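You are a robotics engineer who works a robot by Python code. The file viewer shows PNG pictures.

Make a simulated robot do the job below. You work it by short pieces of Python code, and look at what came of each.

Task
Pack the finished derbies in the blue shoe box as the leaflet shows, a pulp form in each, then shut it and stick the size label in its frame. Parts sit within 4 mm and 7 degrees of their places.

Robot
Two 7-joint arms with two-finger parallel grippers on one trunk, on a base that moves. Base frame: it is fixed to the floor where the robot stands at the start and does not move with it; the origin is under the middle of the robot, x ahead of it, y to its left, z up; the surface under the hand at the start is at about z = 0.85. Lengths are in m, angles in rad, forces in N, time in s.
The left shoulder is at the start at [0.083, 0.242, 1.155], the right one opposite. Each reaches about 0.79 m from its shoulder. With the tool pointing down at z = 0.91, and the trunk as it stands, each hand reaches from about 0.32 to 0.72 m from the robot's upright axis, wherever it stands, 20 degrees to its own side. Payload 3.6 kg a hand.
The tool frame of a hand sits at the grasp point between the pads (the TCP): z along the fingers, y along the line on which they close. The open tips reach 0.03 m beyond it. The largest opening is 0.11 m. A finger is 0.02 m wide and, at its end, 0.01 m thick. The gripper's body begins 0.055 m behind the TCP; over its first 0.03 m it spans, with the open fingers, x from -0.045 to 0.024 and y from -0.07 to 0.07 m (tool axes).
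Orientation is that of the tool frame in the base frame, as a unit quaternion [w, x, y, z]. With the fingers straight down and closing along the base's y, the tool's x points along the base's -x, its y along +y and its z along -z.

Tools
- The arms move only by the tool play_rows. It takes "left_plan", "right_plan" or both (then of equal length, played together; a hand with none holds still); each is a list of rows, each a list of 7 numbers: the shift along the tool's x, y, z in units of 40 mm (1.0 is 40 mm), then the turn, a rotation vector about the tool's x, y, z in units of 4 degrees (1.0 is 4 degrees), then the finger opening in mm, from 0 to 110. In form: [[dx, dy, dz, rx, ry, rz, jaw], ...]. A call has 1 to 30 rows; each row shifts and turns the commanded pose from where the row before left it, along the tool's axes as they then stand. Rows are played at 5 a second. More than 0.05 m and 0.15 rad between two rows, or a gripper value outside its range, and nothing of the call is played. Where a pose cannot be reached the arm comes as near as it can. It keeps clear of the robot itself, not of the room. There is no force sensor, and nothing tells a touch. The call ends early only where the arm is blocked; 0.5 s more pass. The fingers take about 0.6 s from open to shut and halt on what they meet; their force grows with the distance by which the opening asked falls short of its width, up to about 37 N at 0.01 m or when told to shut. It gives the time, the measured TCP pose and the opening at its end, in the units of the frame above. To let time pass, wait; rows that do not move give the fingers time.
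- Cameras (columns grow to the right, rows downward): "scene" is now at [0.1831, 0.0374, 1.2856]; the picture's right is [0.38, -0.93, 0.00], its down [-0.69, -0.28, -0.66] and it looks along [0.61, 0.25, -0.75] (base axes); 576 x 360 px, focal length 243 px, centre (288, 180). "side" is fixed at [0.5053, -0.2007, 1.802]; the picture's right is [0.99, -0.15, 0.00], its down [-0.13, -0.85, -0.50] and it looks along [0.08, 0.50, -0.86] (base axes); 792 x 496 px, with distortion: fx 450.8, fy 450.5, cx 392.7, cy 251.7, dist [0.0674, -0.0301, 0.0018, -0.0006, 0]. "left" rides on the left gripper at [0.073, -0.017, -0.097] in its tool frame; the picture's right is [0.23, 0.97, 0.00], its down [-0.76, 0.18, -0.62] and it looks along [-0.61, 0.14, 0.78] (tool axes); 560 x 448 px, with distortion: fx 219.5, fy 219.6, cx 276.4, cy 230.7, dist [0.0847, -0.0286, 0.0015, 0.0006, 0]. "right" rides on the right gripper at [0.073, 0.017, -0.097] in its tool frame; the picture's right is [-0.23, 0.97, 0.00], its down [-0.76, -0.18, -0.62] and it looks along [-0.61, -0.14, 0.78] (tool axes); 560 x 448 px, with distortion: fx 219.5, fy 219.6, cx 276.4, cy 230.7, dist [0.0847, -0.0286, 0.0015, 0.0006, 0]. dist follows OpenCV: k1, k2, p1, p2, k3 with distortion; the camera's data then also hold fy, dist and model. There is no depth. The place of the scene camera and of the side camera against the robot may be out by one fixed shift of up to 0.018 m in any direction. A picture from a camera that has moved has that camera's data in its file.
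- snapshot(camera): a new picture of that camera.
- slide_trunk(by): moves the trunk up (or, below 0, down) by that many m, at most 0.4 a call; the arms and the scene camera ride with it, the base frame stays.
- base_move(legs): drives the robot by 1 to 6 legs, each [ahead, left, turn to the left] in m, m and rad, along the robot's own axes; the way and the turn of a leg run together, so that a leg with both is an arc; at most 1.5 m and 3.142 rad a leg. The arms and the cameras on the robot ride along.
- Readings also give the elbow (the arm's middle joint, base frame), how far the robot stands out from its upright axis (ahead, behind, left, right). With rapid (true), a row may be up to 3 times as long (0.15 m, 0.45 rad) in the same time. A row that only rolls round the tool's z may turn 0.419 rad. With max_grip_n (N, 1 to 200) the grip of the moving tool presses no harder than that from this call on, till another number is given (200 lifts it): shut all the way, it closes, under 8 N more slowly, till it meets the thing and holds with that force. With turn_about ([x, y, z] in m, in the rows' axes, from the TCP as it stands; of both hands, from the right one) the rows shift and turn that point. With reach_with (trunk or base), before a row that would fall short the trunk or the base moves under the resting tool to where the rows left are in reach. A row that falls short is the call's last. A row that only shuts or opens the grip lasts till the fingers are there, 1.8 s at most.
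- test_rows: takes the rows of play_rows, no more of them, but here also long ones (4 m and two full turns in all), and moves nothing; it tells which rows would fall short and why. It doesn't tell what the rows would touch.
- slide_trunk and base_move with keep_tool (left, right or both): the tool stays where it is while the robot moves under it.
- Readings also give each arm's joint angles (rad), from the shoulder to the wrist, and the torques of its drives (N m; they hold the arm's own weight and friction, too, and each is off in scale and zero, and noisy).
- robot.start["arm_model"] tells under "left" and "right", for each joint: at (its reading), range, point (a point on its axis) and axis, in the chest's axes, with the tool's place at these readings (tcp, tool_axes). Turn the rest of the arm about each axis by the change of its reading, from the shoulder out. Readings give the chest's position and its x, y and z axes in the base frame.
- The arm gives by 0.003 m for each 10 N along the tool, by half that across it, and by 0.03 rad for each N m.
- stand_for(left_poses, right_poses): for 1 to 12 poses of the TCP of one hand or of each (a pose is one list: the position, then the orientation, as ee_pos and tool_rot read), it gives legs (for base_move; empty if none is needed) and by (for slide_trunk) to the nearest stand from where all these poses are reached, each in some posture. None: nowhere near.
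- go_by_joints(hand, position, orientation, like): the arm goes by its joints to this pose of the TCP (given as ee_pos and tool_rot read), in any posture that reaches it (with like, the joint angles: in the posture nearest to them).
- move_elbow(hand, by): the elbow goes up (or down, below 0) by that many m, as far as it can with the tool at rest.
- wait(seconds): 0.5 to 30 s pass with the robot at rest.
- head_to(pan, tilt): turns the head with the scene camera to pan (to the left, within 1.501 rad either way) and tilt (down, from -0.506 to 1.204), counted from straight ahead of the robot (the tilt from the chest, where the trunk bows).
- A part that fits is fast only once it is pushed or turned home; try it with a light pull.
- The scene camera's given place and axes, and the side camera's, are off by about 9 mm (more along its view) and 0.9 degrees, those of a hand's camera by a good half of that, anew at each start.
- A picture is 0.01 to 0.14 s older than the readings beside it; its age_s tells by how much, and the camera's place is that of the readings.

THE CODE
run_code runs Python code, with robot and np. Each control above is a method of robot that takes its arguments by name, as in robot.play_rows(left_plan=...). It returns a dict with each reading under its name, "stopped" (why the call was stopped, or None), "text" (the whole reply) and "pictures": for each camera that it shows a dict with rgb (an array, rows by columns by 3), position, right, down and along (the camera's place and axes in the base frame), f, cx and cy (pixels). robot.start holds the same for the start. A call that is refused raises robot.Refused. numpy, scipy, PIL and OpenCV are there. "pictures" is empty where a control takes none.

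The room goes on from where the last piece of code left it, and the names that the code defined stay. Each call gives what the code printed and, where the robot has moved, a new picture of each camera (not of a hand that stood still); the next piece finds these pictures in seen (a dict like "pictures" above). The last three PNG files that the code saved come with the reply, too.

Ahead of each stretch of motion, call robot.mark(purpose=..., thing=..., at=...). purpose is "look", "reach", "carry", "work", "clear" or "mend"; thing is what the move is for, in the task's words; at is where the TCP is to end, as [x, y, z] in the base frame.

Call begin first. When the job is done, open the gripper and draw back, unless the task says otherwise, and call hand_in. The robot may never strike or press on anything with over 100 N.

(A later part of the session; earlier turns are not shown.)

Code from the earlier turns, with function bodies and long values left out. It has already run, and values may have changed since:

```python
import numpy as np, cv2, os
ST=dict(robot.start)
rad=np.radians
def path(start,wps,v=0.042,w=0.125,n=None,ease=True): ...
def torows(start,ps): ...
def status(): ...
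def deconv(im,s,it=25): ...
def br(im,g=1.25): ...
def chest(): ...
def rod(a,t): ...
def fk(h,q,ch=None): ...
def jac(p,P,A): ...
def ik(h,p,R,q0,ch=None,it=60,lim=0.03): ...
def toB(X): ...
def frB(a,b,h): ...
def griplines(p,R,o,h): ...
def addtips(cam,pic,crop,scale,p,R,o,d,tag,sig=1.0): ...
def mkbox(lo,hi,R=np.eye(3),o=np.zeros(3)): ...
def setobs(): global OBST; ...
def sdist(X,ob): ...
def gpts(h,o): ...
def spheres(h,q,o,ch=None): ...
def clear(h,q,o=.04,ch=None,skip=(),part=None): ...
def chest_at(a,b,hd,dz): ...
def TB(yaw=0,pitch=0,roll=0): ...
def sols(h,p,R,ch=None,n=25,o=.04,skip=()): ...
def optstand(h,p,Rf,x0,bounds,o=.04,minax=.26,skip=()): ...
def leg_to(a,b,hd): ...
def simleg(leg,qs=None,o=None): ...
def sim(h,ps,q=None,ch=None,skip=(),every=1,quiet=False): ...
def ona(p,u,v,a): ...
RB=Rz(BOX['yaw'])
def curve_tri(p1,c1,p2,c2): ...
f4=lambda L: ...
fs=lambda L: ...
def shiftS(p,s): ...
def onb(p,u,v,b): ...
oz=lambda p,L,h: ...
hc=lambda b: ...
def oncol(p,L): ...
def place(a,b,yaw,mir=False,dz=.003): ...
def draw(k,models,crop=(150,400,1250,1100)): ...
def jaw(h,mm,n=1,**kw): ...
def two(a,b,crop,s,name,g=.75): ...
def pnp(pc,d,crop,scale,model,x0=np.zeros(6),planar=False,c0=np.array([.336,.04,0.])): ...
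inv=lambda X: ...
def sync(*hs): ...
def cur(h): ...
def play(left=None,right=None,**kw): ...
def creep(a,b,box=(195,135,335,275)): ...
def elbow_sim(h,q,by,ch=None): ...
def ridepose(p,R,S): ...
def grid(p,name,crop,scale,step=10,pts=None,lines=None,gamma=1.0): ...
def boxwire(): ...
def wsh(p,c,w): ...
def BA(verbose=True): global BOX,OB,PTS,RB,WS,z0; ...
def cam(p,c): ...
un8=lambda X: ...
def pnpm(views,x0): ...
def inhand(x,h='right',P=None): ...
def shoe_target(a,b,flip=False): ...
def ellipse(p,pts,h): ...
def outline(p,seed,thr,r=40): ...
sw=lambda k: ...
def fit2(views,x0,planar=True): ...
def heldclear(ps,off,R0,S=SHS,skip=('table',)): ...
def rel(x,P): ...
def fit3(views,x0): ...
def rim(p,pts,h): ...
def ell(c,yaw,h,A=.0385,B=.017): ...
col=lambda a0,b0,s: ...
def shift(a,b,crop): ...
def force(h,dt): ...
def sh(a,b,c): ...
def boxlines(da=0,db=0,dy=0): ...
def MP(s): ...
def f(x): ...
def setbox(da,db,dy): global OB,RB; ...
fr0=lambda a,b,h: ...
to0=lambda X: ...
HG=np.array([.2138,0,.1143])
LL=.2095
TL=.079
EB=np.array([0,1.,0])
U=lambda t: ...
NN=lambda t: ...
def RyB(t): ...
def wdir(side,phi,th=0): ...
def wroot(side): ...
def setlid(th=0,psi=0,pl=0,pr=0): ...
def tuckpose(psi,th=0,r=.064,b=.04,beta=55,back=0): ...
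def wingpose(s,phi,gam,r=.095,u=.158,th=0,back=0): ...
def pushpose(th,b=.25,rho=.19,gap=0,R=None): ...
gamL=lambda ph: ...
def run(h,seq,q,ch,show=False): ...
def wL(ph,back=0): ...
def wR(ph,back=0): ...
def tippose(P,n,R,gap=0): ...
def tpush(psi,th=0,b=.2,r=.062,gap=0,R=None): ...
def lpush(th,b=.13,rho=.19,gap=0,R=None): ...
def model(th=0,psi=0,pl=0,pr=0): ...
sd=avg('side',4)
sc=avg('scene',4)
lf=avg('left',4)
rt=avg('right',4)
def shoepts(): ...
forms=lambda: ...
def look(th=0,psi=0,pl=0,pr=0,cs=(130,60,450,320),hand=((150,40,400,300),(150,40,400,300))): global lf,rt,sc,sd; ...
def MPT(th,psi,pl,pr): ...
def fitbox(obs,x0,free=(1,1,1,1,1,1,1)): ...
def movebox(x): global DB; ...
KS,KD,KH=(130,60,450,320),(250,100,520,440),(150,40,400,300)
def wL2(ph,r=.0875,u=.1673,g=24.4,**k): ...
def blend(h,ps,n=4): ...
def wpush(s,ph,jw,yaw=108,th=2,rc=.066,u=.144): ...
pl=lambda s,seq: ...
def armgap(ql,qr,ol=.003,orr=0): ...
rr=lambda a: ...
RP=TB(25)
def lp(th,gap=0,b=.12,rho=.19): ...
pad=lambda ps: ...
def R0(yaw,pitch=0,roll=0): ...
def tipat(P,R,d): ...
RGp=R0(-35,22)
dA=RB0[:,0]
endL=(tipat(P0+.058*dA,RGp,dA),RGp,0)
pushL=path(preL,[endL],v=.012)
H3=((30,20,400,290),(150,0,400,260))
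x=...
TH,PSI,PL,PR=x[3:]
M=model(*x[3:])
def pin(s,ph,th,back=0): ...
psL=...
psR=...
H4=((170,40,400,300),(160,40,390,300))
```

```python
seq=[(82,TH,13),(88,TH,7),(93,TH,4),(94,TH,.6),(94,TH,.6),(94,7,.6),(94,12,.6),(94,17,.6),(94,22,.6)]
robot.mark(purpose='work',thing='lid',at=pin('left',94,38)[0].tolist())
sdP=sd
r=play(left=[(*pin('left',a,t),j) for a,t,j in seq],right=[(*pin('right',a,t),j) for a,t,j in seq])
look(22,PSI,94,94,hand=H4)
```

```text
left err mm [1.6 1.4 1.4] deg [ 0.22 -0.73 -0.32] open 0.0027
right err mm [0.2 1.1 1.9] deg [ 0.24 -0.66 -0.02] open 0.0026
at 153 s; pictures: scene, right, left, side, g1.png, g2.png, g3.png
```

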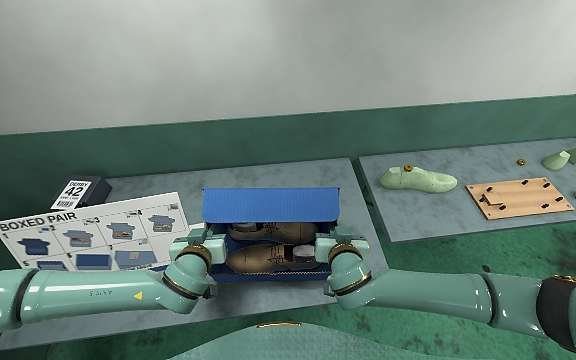

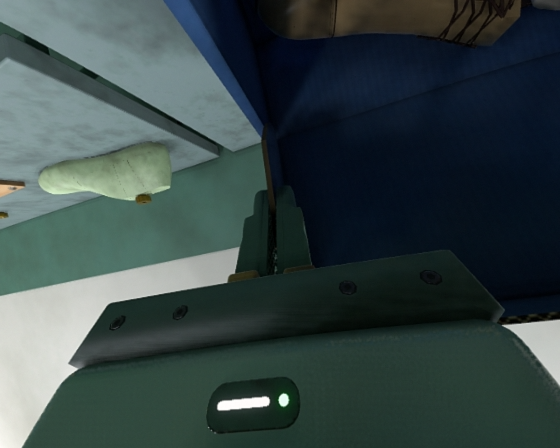

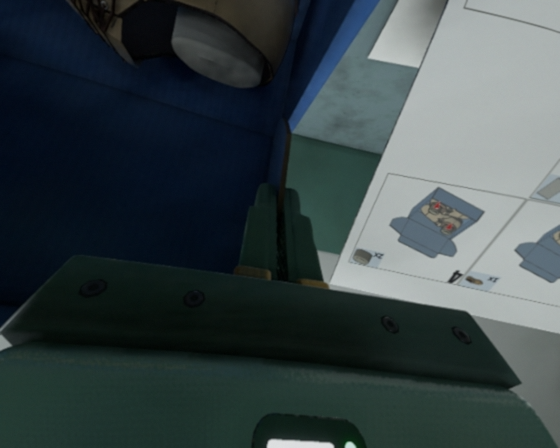

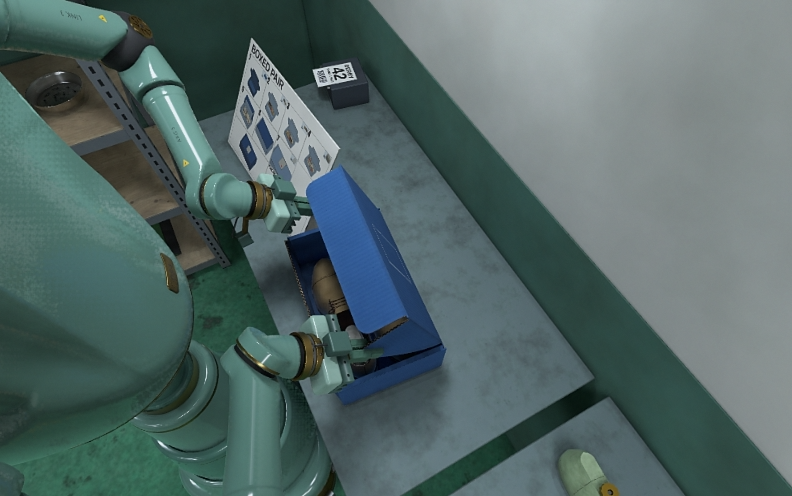

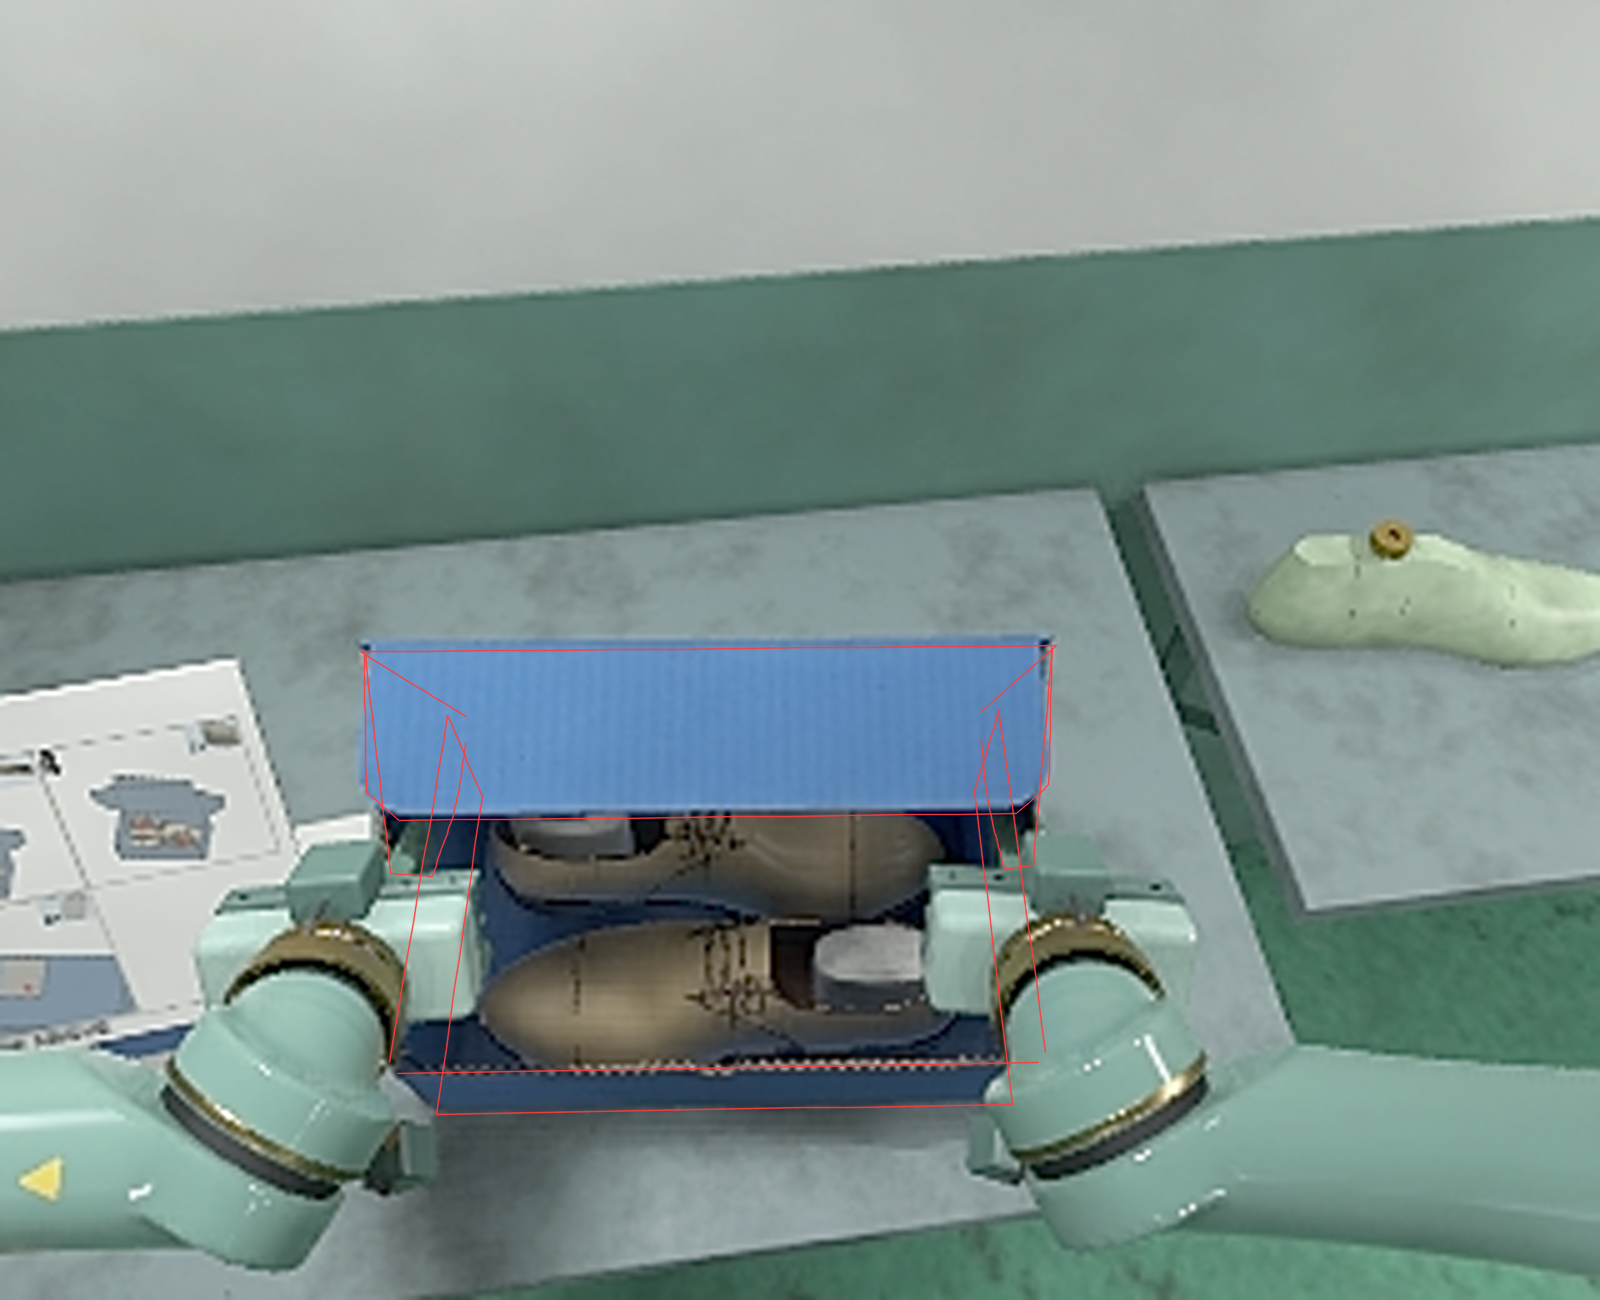

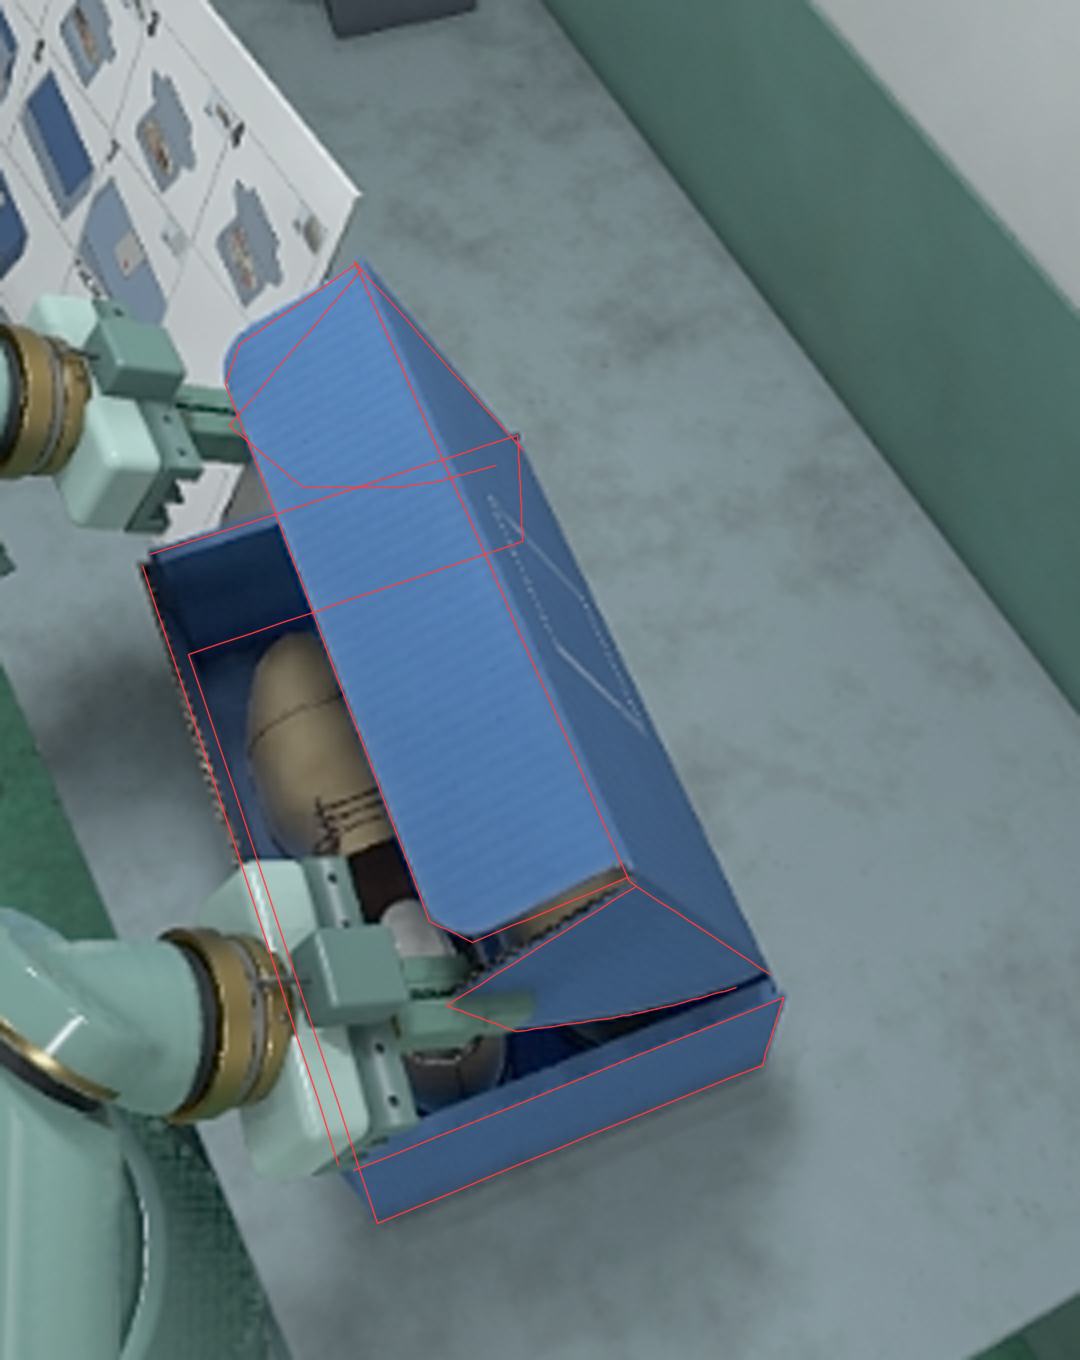

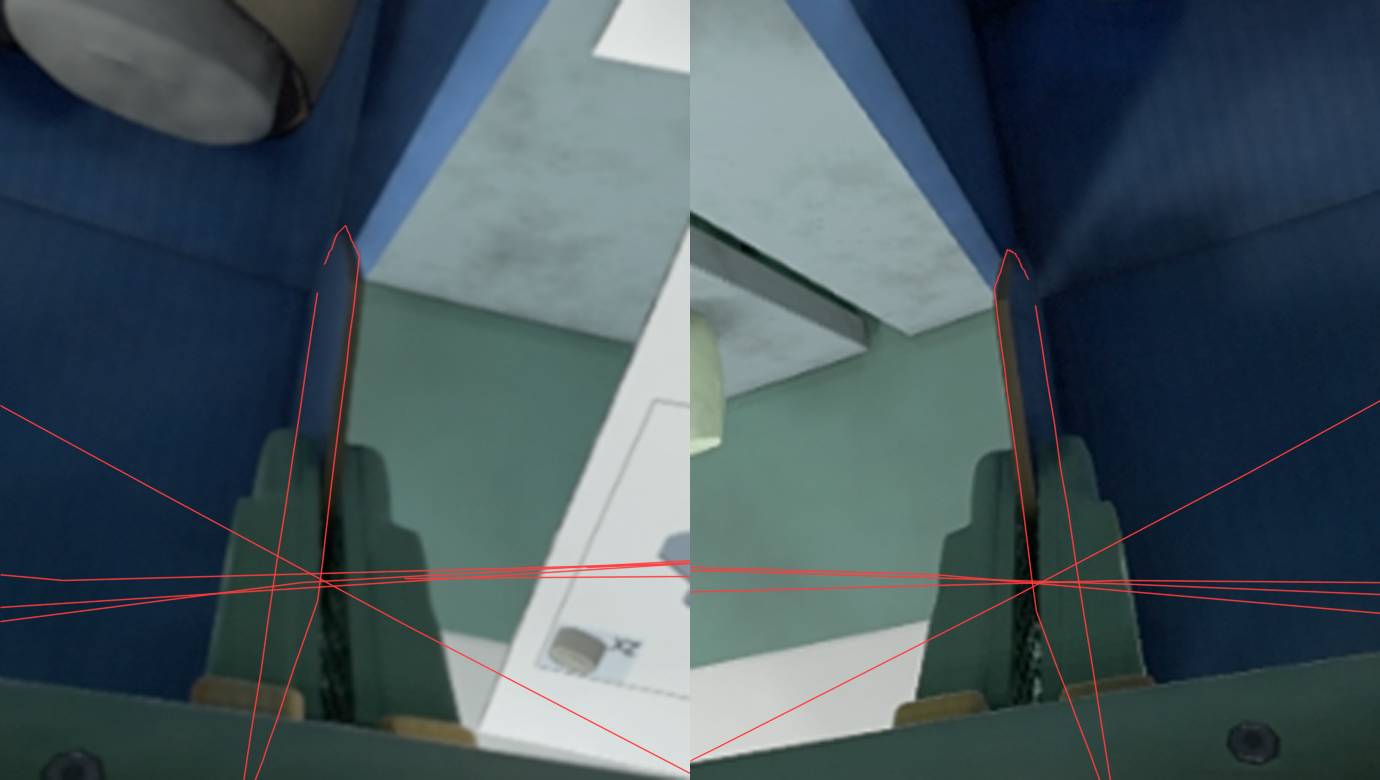

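```python
seq=[(94,t,.6) for t in(26,32,38,42,44)]
psL=[(*pin('left',a,t),j) for a,t,j in seq];psR=[(*pin('right',a,t),j) for a,t,j in seq]
print(robot.test_rows(left_plan=torows(cur('left'),psL),right_plan=torows(cur('right'),psR))['text'][:200])
r=play(left=psL,right=psR);status()
look(43,PSI,94,94,hand=H4)
```

```text
every row is in reach
left err mm [-0.1  1.2  2.2] deg [ 0.47 -0.87 -0.25] open 0.0027
right err mm [1.1 1.1 2.1] deg [ 0.01 -0.81 -0.04] open 0.0026
left [0.4062 0.3516 1.0082] open 0.0027 q [ 0.39  0.52 -1.75  1.42 -0.56 -1.6   2.76] elbow [0.1497, 0.4938, 1.2642]
right [0.4777 0.0433 1.0081] open 0.0026 q [ 0.27  0.44 -1.59  1.39 -0.61 -1.6   2.67] elbow [0.3093, -0.2132, 1.2454]
t 154.1 base [0.1226, 0.0978, 0.258] trunk [-0.642, 0.121] chest [0.1262, 0.1006, 1.5293] [0.9675, 0.2529, -0.004]
at 154 s; pictures: scene, right, left, side, g1.png, g2.png, g3.png
```

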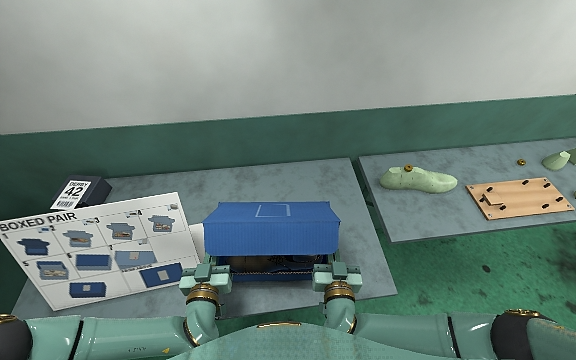

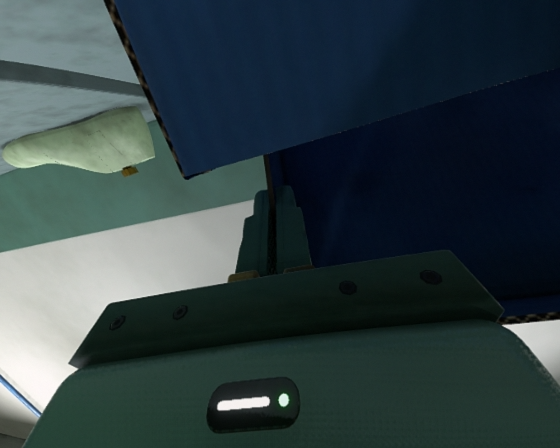

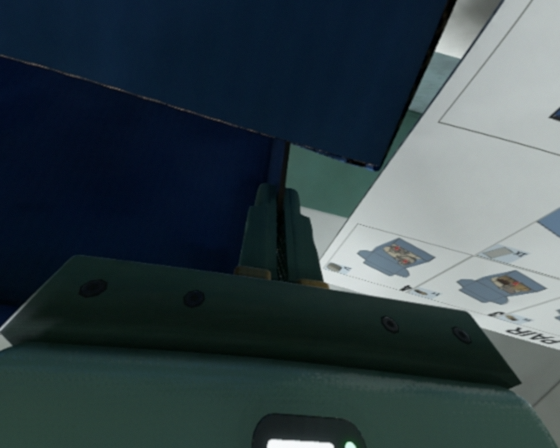

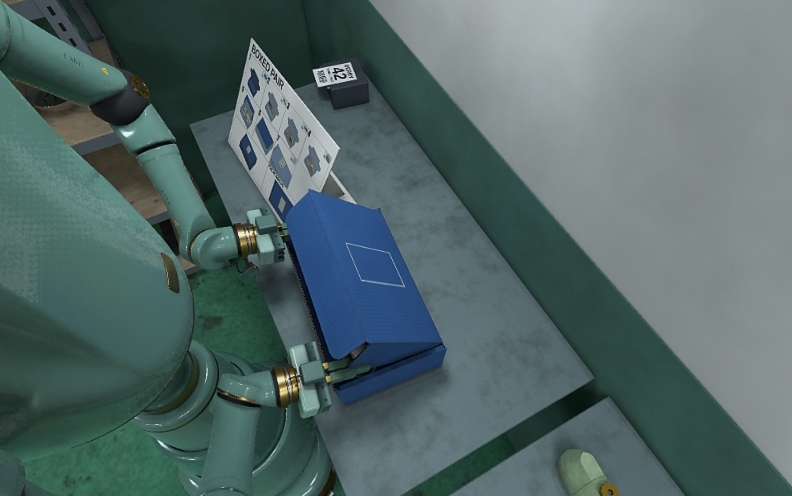

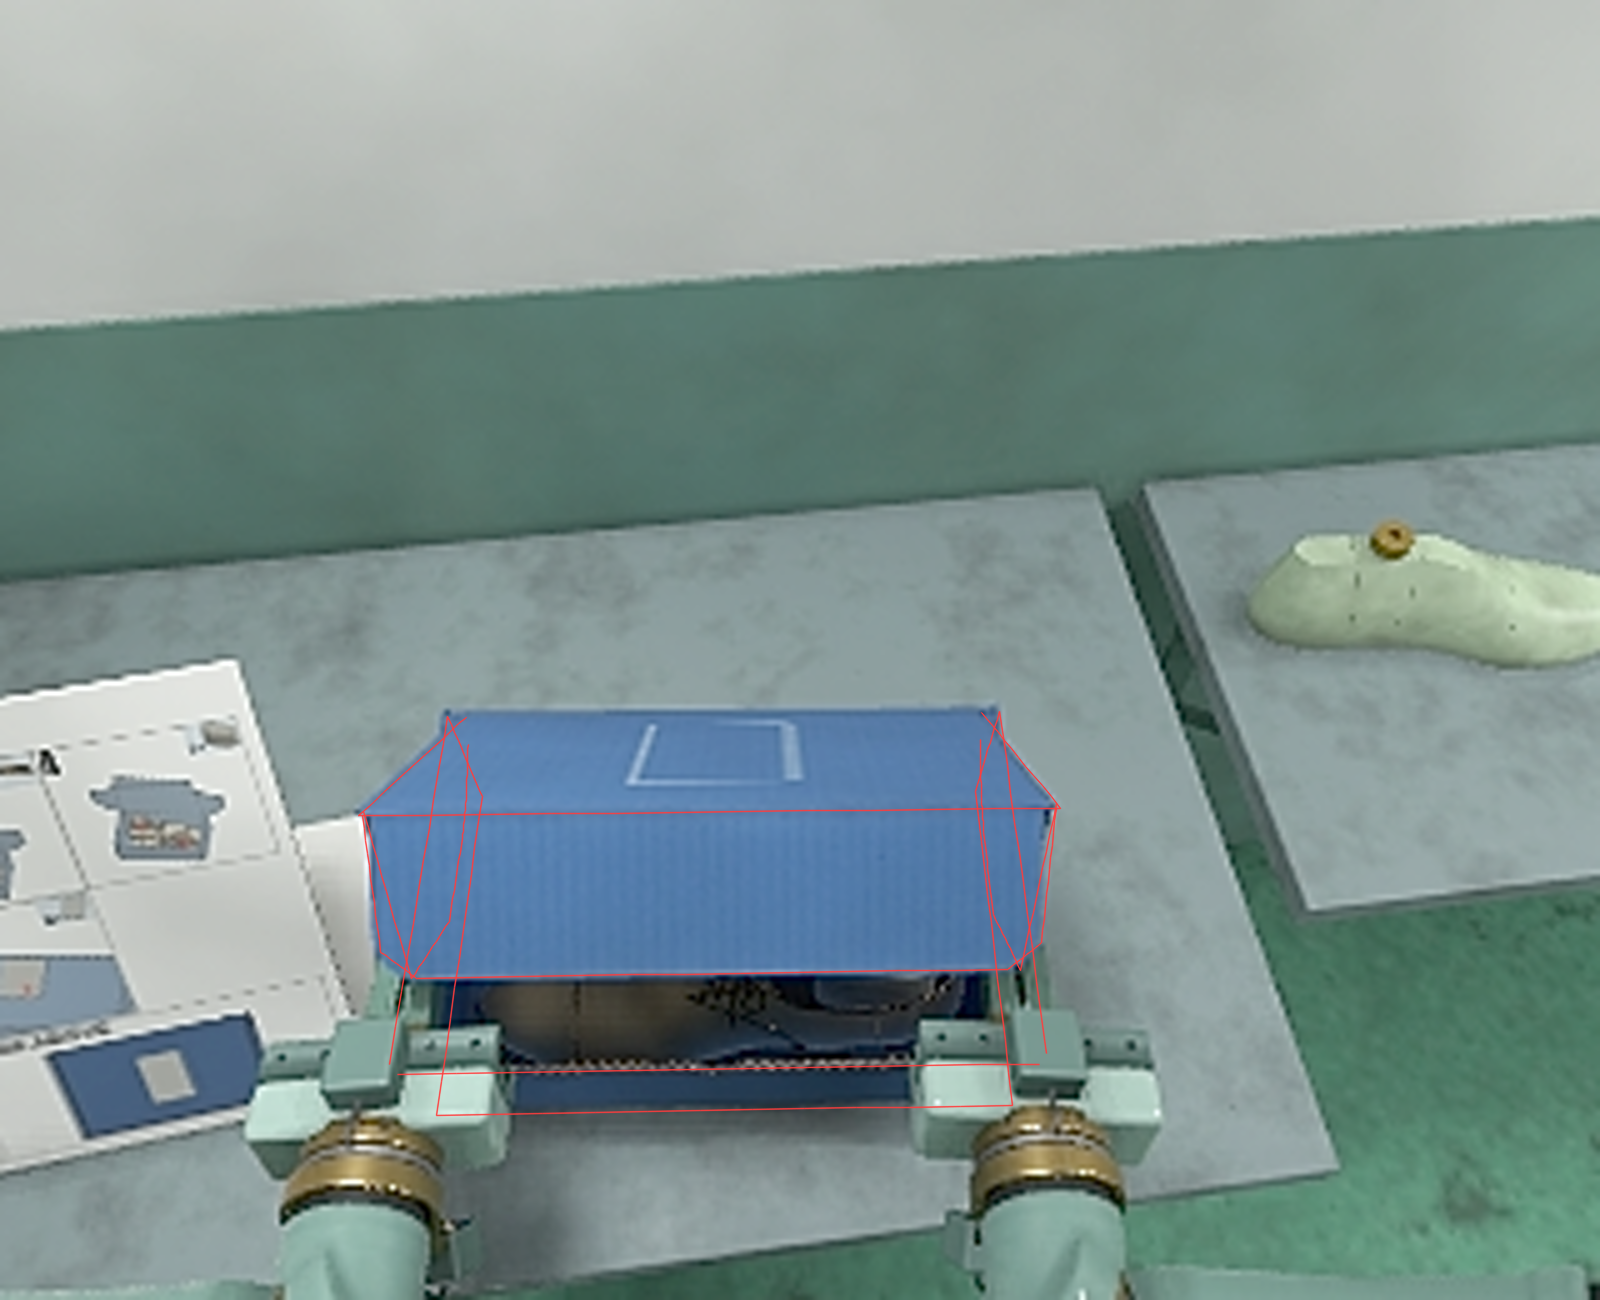

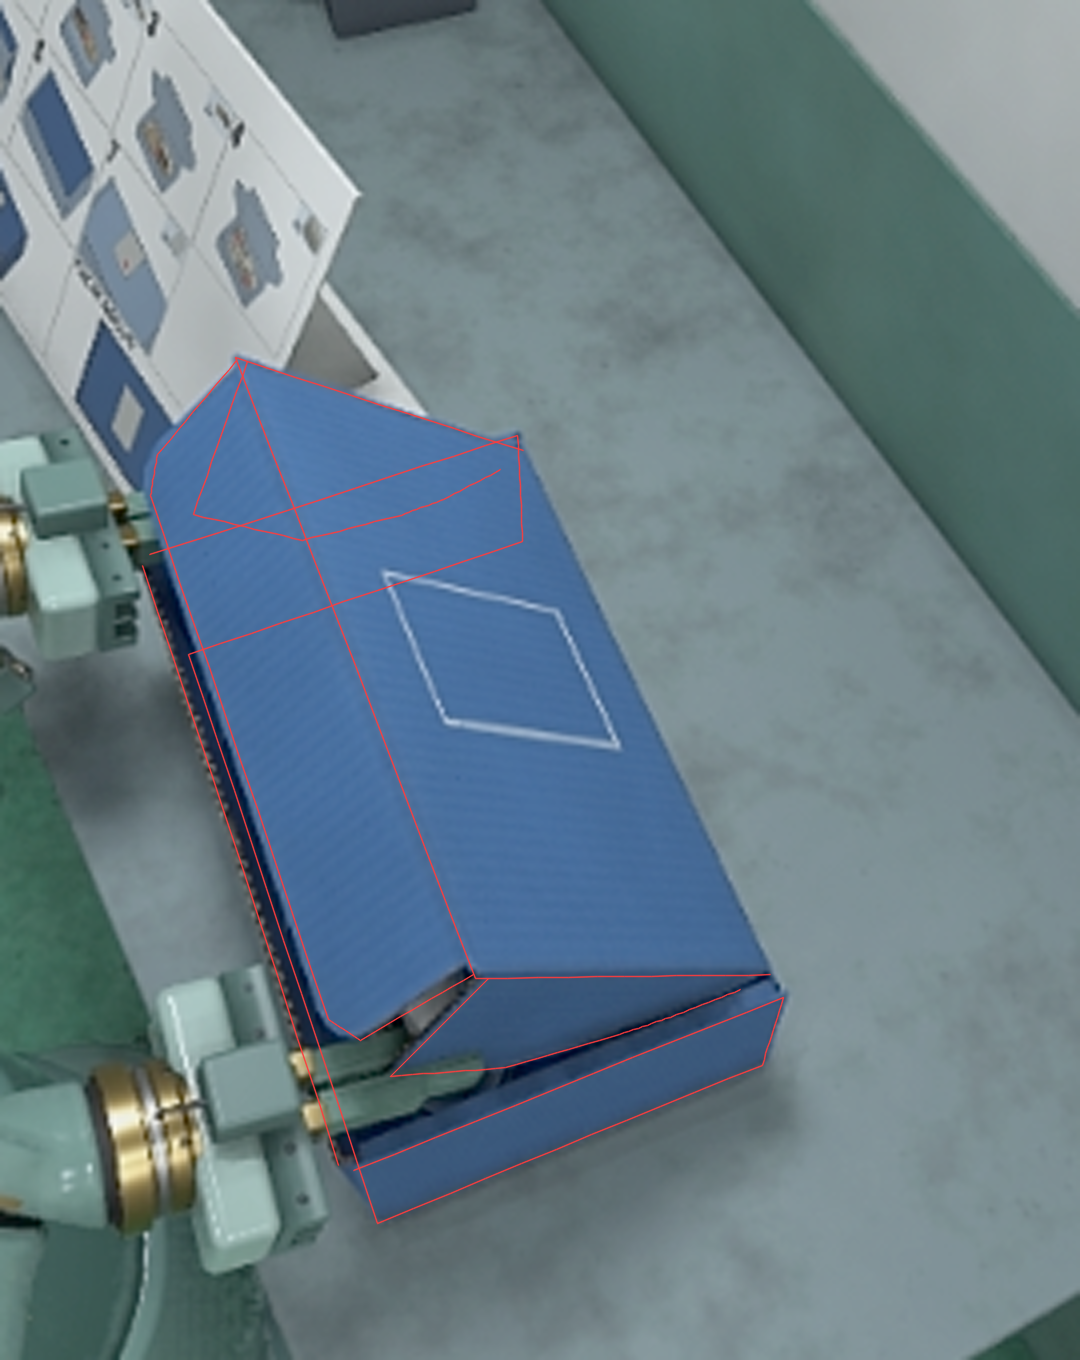

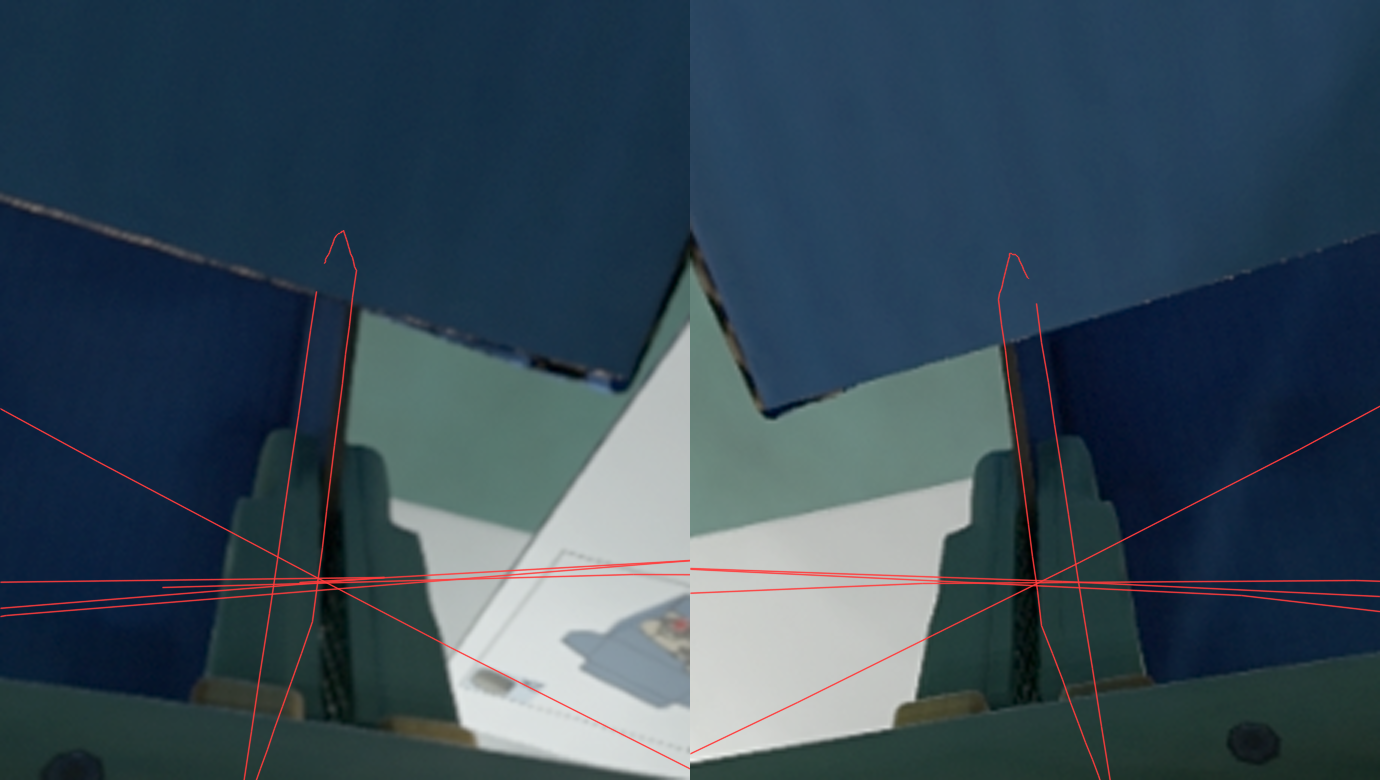

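```python
TH=43;setlid(TH,89,93,90)
RP=TB(25);cfront=min([RB.T@RP@np.array([x,y,.03]) for x in(-.01,.01) for y in(-.01,.01)],key=lambda c:c[0])
BP_=.14
p,R,j=cur('right')
psR=[(p,R,12),(p,R,22)]+path((p,R,22),[(p-.05*R[:,2]+RB@[0,-.003,0],R,22),(frB(-.025,-.025,.195),TB(5,58),14),(frB(-.005,-.02,.28),TB(18,30),4),(frB(.06,.07,.335),TB(25,5),0),(lp(TH,.012,BP_)[0]+[0,0,.015],RP,0),lp(TH,0,BP_)])
qr=sim('right',psR);print(armgap(np.array(ST['left_joint angles']),qr))
print(robot.test_rows(right_plan=torows(cur('right'),psR))['text'][:300])
RG=TB(-32,28)
def guide(th,psi,r,b=.275,gap=0): return (*tippose(HG+LL*U(th)+r*U(th+psi)+b*EB,-NN(th+psi),RG,gap),0)
p,R,j=cur('left')
psL=[(p,R,12),(p,R,22)]+path((p,R,22),[(p-.055*R[:,2]+RB@[0,.003,0],R,22),(frB(-.045,.325,.195),TB(-14,52),8),(frB(-.045,.285,.205),RG,0)])
setlid(TH,89,90,90);ql=sim('left',psL);print(robot.test_rows(left_plan=torows(cur('left'),psL))['text'][:300])
for th,psi,rr_ in[(52,89,.06),(60,96,.058),(66,101,.055),(70,101,.052),(75,100,.042)]:
    setlid(th,psi,90,90);g=guide(th,psi,rr_);a,_=ik('left',*g[:2],ql);b,_=ik('right',*lp(th,0,BP_)[:2],qr)
    print(th,toB(g[0]).round(3),'tip',(HG+LL*U(th)+TL*U(th+psi)).round(3),armgap(a,b),clear('left',a,0,skip=('tuck',)),clear('left',a,0)[0])
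```

```text
0 [0.037 0.019 0.155] [ 0.27  0.44 -1.59  1.39 -0.6  -1.59  2.66] e0.000 clr -0.002 wingR 9 elb [-0.18 -0.19  0.39]
1 [0.037 0.019 0.155] [ 0.27  0.44 -1.59  1.39 -0.6  -1.59  2.66] e0.000 clr 0.003 wingR 9 elb [-0.18 -0.19  0.39]
2 [0.018 0.02  0.159] [ 0.23  0.46 -1.59  1.44 -0.61 -1.63  2.66] e0.000 clr 0.002 wingR 10 elb [-0.2  -0.2   0.39]
3 [-0.012  0.015  0.171] [ 0.19  0.52 -1.6   1.56 -0.61 -1.68  2.63] e0.000 clr 0.014 wingR 10 elb [-0.21 -0.22  0.4 ]
4 [-0.019 -0.005  0.18 ] [ 0.22  0.64 -1.63  1.72 -0.53 -1.61  2.52] e0.000 clr 0.019 wingR 22 elb [-0.2  -0.25  0.42]
5 [-0.024 -0.023  0.19 ] [ 0.27  0.76 -1.67  1.86 -0.45 -1.54  2.42] e0.000 clr 0.033 wingR 22 elb [-0.2  -0.28  0.44]
6 [-0.025 -0.025  0.204] [ 0.33  0.82 -1.68  1.99 -0.32 -1.48  2.28] e0.000 clr 0.033 tuck 22 elb [-0.19 -0.29  0.46]
7 [-0.022 -0.024  0.222] [ 0.41  0.88 -1.68  2.11 -0.15 -1.44  2.13] e0.000 clr 0.026 tuck 22 elb [-0.17 -0.31  0.47]
8 [-0.017 -0.024  0.243] [ 0.49  0.93 -1.67  2.21  0.06 -1.42  1.98] e0.000 clr 0.026 tuck 22 elb [-0.16 -0.32  0.49]
9 [-0.011 -0.022  0.264] [ 0.59  0.96 -1.65  2.29  0.31 -1.42  1.85] e0.000 clr 0.032 tuck 22 elb [-0.15 -0.32  0.51]
10 [-0.004 -0.02   0.282] [ 0.7   0.97 -1.63  2.33  0.57 -1.44  1.73] e0.000 clr 0.038 tuck 22 elb [-0.13 -0.33  0.52]
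11 [ 0.008 -0.006  0.3  ] [ 0.81  0.91 -1.59  2.33  0.88 -1.55  1.68] e0.000 clr 0.039 tuck 22 elb [-0.1  -0.31  0.53]
12 [0.026 0.019 0.319] [ 0.93  0.79 -1.56  2.25  1.19 -1.68  1.66] e0.000 clr 0.036 tuck 10 elb [-0.07 -0.28  0.54]
13 [0.046 0.05  0.332] [ 1.04  0.65 -1.54  2.11  1.45 -1.76  1.63] e0.000 clr 0.037 tuck 10 elb [-0.03 -0.25  0.54]
14 [0.068 0.08  0.334] [ 1.1   0.51 -1.53  1.93  1.61 -1.8   1.58] e0.000 clr 0.035 tuck 11 elb [-0.01 -0.21  0.55]
15 [0.091 0.112 0.326] [ 1.11  0.38 -1.52  1.74  1.65 -1.8   1.52] e0.000 clr 0.030 lid 23 elb [ 0.01 -0.17  0.54]
16 [0.107 0.135 0.303] [ 1.08  0.27 -1.52  1.54  1.65 -1.78  1.43] e0.000 clr 0.022 lid 23 elb [ 0.01 -0.13  0.53]
17 [0.099 0.135 0.284] [ 1.04  0.27 -1.53  1.54  1.6  -1.75  1.42] e0.000 clr 0.003 lid 23 elb [ 0.   -0.13  0.52]
worst (np.float64(-0.0023881040635151947), 'wingR', 9)
0.188
every row is in reach
0 [0.037 0.335 0.155] [ 0.39  0.52 -1.75  1.41 -0.55 -1.59  2.75] e0.000 clr -0.002 wingL 21 elb [-0.18  0.53  0.41]
1 [0.037 0.335 0.155] [ 0.39  0.52 -1.75  1.41 -0.55 -1.59  2.75] e0.000 clr 0.003 wingL 21 elb [-0.18  0.53  0.41]
2 [0.018 0.336 0.16 ] [ 0.36  0.55 -1.75  1.47 -0.56 -1.63  2.75] e0.000 clr 0.004 wingL 20 elb [-0.19  0.54  0.41]
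3 [-0.017  0.336  0.171] [ 0.31  0.59 -1.76  1.58 -0.57 -1.7   2.74] e0.000 clr 0.017 wingL 22 elb [-0.21  0.55  0.41]
4 [-0.028  0.334  0.179] [ 0.35  0.66 -1.82  1.7  -0.52 -1.64  2.63] e0.000 clr 0.026 wingL 22 elb [-0.2   0.57  0.43]
5 [-0.037  0.332  0.185] [ 0.41  0.72 -1.87  1.81 -0.47 -1.57  2.52] e0.000 clr 0.035 wingL 22 elb [-0.19  0.58  0.44]
6 [-0.042  0.329  0.191] [ 0.47  0.76 -1.91  1.9  -0.41 -1.49  2.41] e0.000 clr 0.039 tuck 22 elb [-0.18  0.59  0.46]
7 [-0.045  0.325  0.195] [ 0.54  0.79 -1.95  1.98 -0.32 -1.4   2.29] e0.000 clr 0.040 tuck 22 elb [-0.17  0.6   0.47]
8 [-0.046  0.319  0.198] [ 0.62  0.8  -1.98  2.03 -0.21 -1.34  2.16] e0.000 clr 0.041 tuck 22 elb [-0.16  0.61  0.48]
9 [-0.047  0.311  0.201] [ 0.69  0.8  -2.01  2.07 -0.07 -1.29  2.04] e0.000 clr 0.043 tuck 22 elb [-0.15  0.61  0.49]
10 [-0.048  0.302  0.203] [ 0.77  0.78 -2.03  2.1   0.09 -1.25  1.91] e0.000 clr 0.044 tuck 22 elb [-0.13  0.6   0.5 ]
11 [-0.046  0.291  0.205] [ 0.85  0.74 -2.06  2.1   0.27 -1.22  1.8 ] e0.000 clr 0.045 tuck 20 elb [-0.11  0.59  0.5 ]
12 [-0.045  0.285  0.205] [ 0.9   0.71 -2.07  2.1   0.36 -1.2   1.74] e0.000 clr 0.043 tuck 18 elb [-0.1   0.59  0.51]
worst (np.float64(-0.002386403617650743), 'wingL', 21)
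every row is in reach
52 [-0.014  0.278  0.22 ] tip [-0.001  0.     0.182] 0.103 (np.float64(0.05088114412803754), 'lid', 18) 0.0028355711597632194
60 [-0.017  0.279  0.189] tip [0.    0.    0.147] 0.1 (np.float64(0.04112313305701707), 'lid', 18) 0.003517221902677424
66 [-0.016  0.279  0.168] tip [0.005 0.    0.123] 0.096 (np.float64(0.024616384338475558), 'wF', 23) 0.0036590772143278933
70 [-0.017  0.279  0.157] tip [0.005 0.    0.108] 0.094 (np.float64(0.014280477845546407), 'wF', 23) 0.0036335625755038762
75 [-0.018  0.279  0.149] tip [0.005 0.    0.09 ] 0.089 (np.float64(0.008346777978120754), 'wF', 23) 0.0035642074407717566
at 154 s; pictures: scene, side
```

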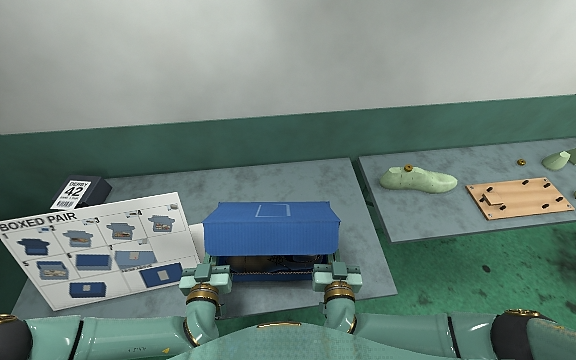

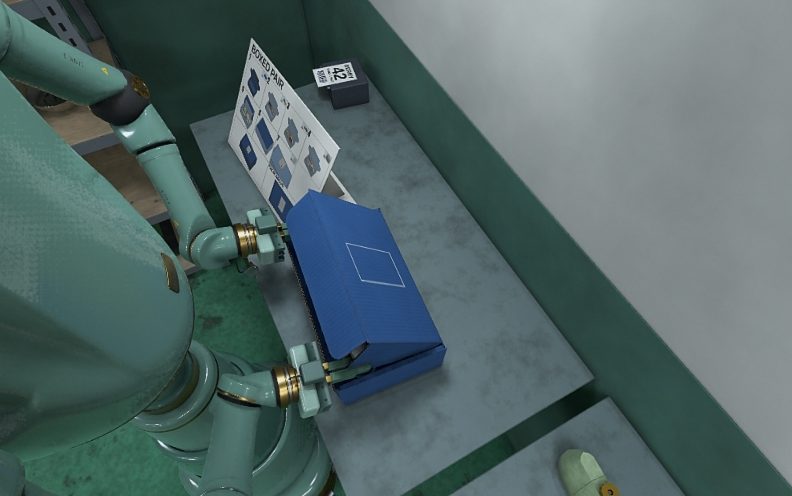

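```python
robot.mark(purpose='reach',thing='lid',at=psR[-1][0].tolist())
r=play(right=psR)
look(43,PSI,94,89,hand=((170,40,400,300),(60,0,460,260)))
```

```text
right err mm [-0.  -0.5  1.7] deg [ 0.07  0.15 -0.03] open 0.0
at 159 s; pictures: scene, right, side, g1.png, g2.png, g3.png
```

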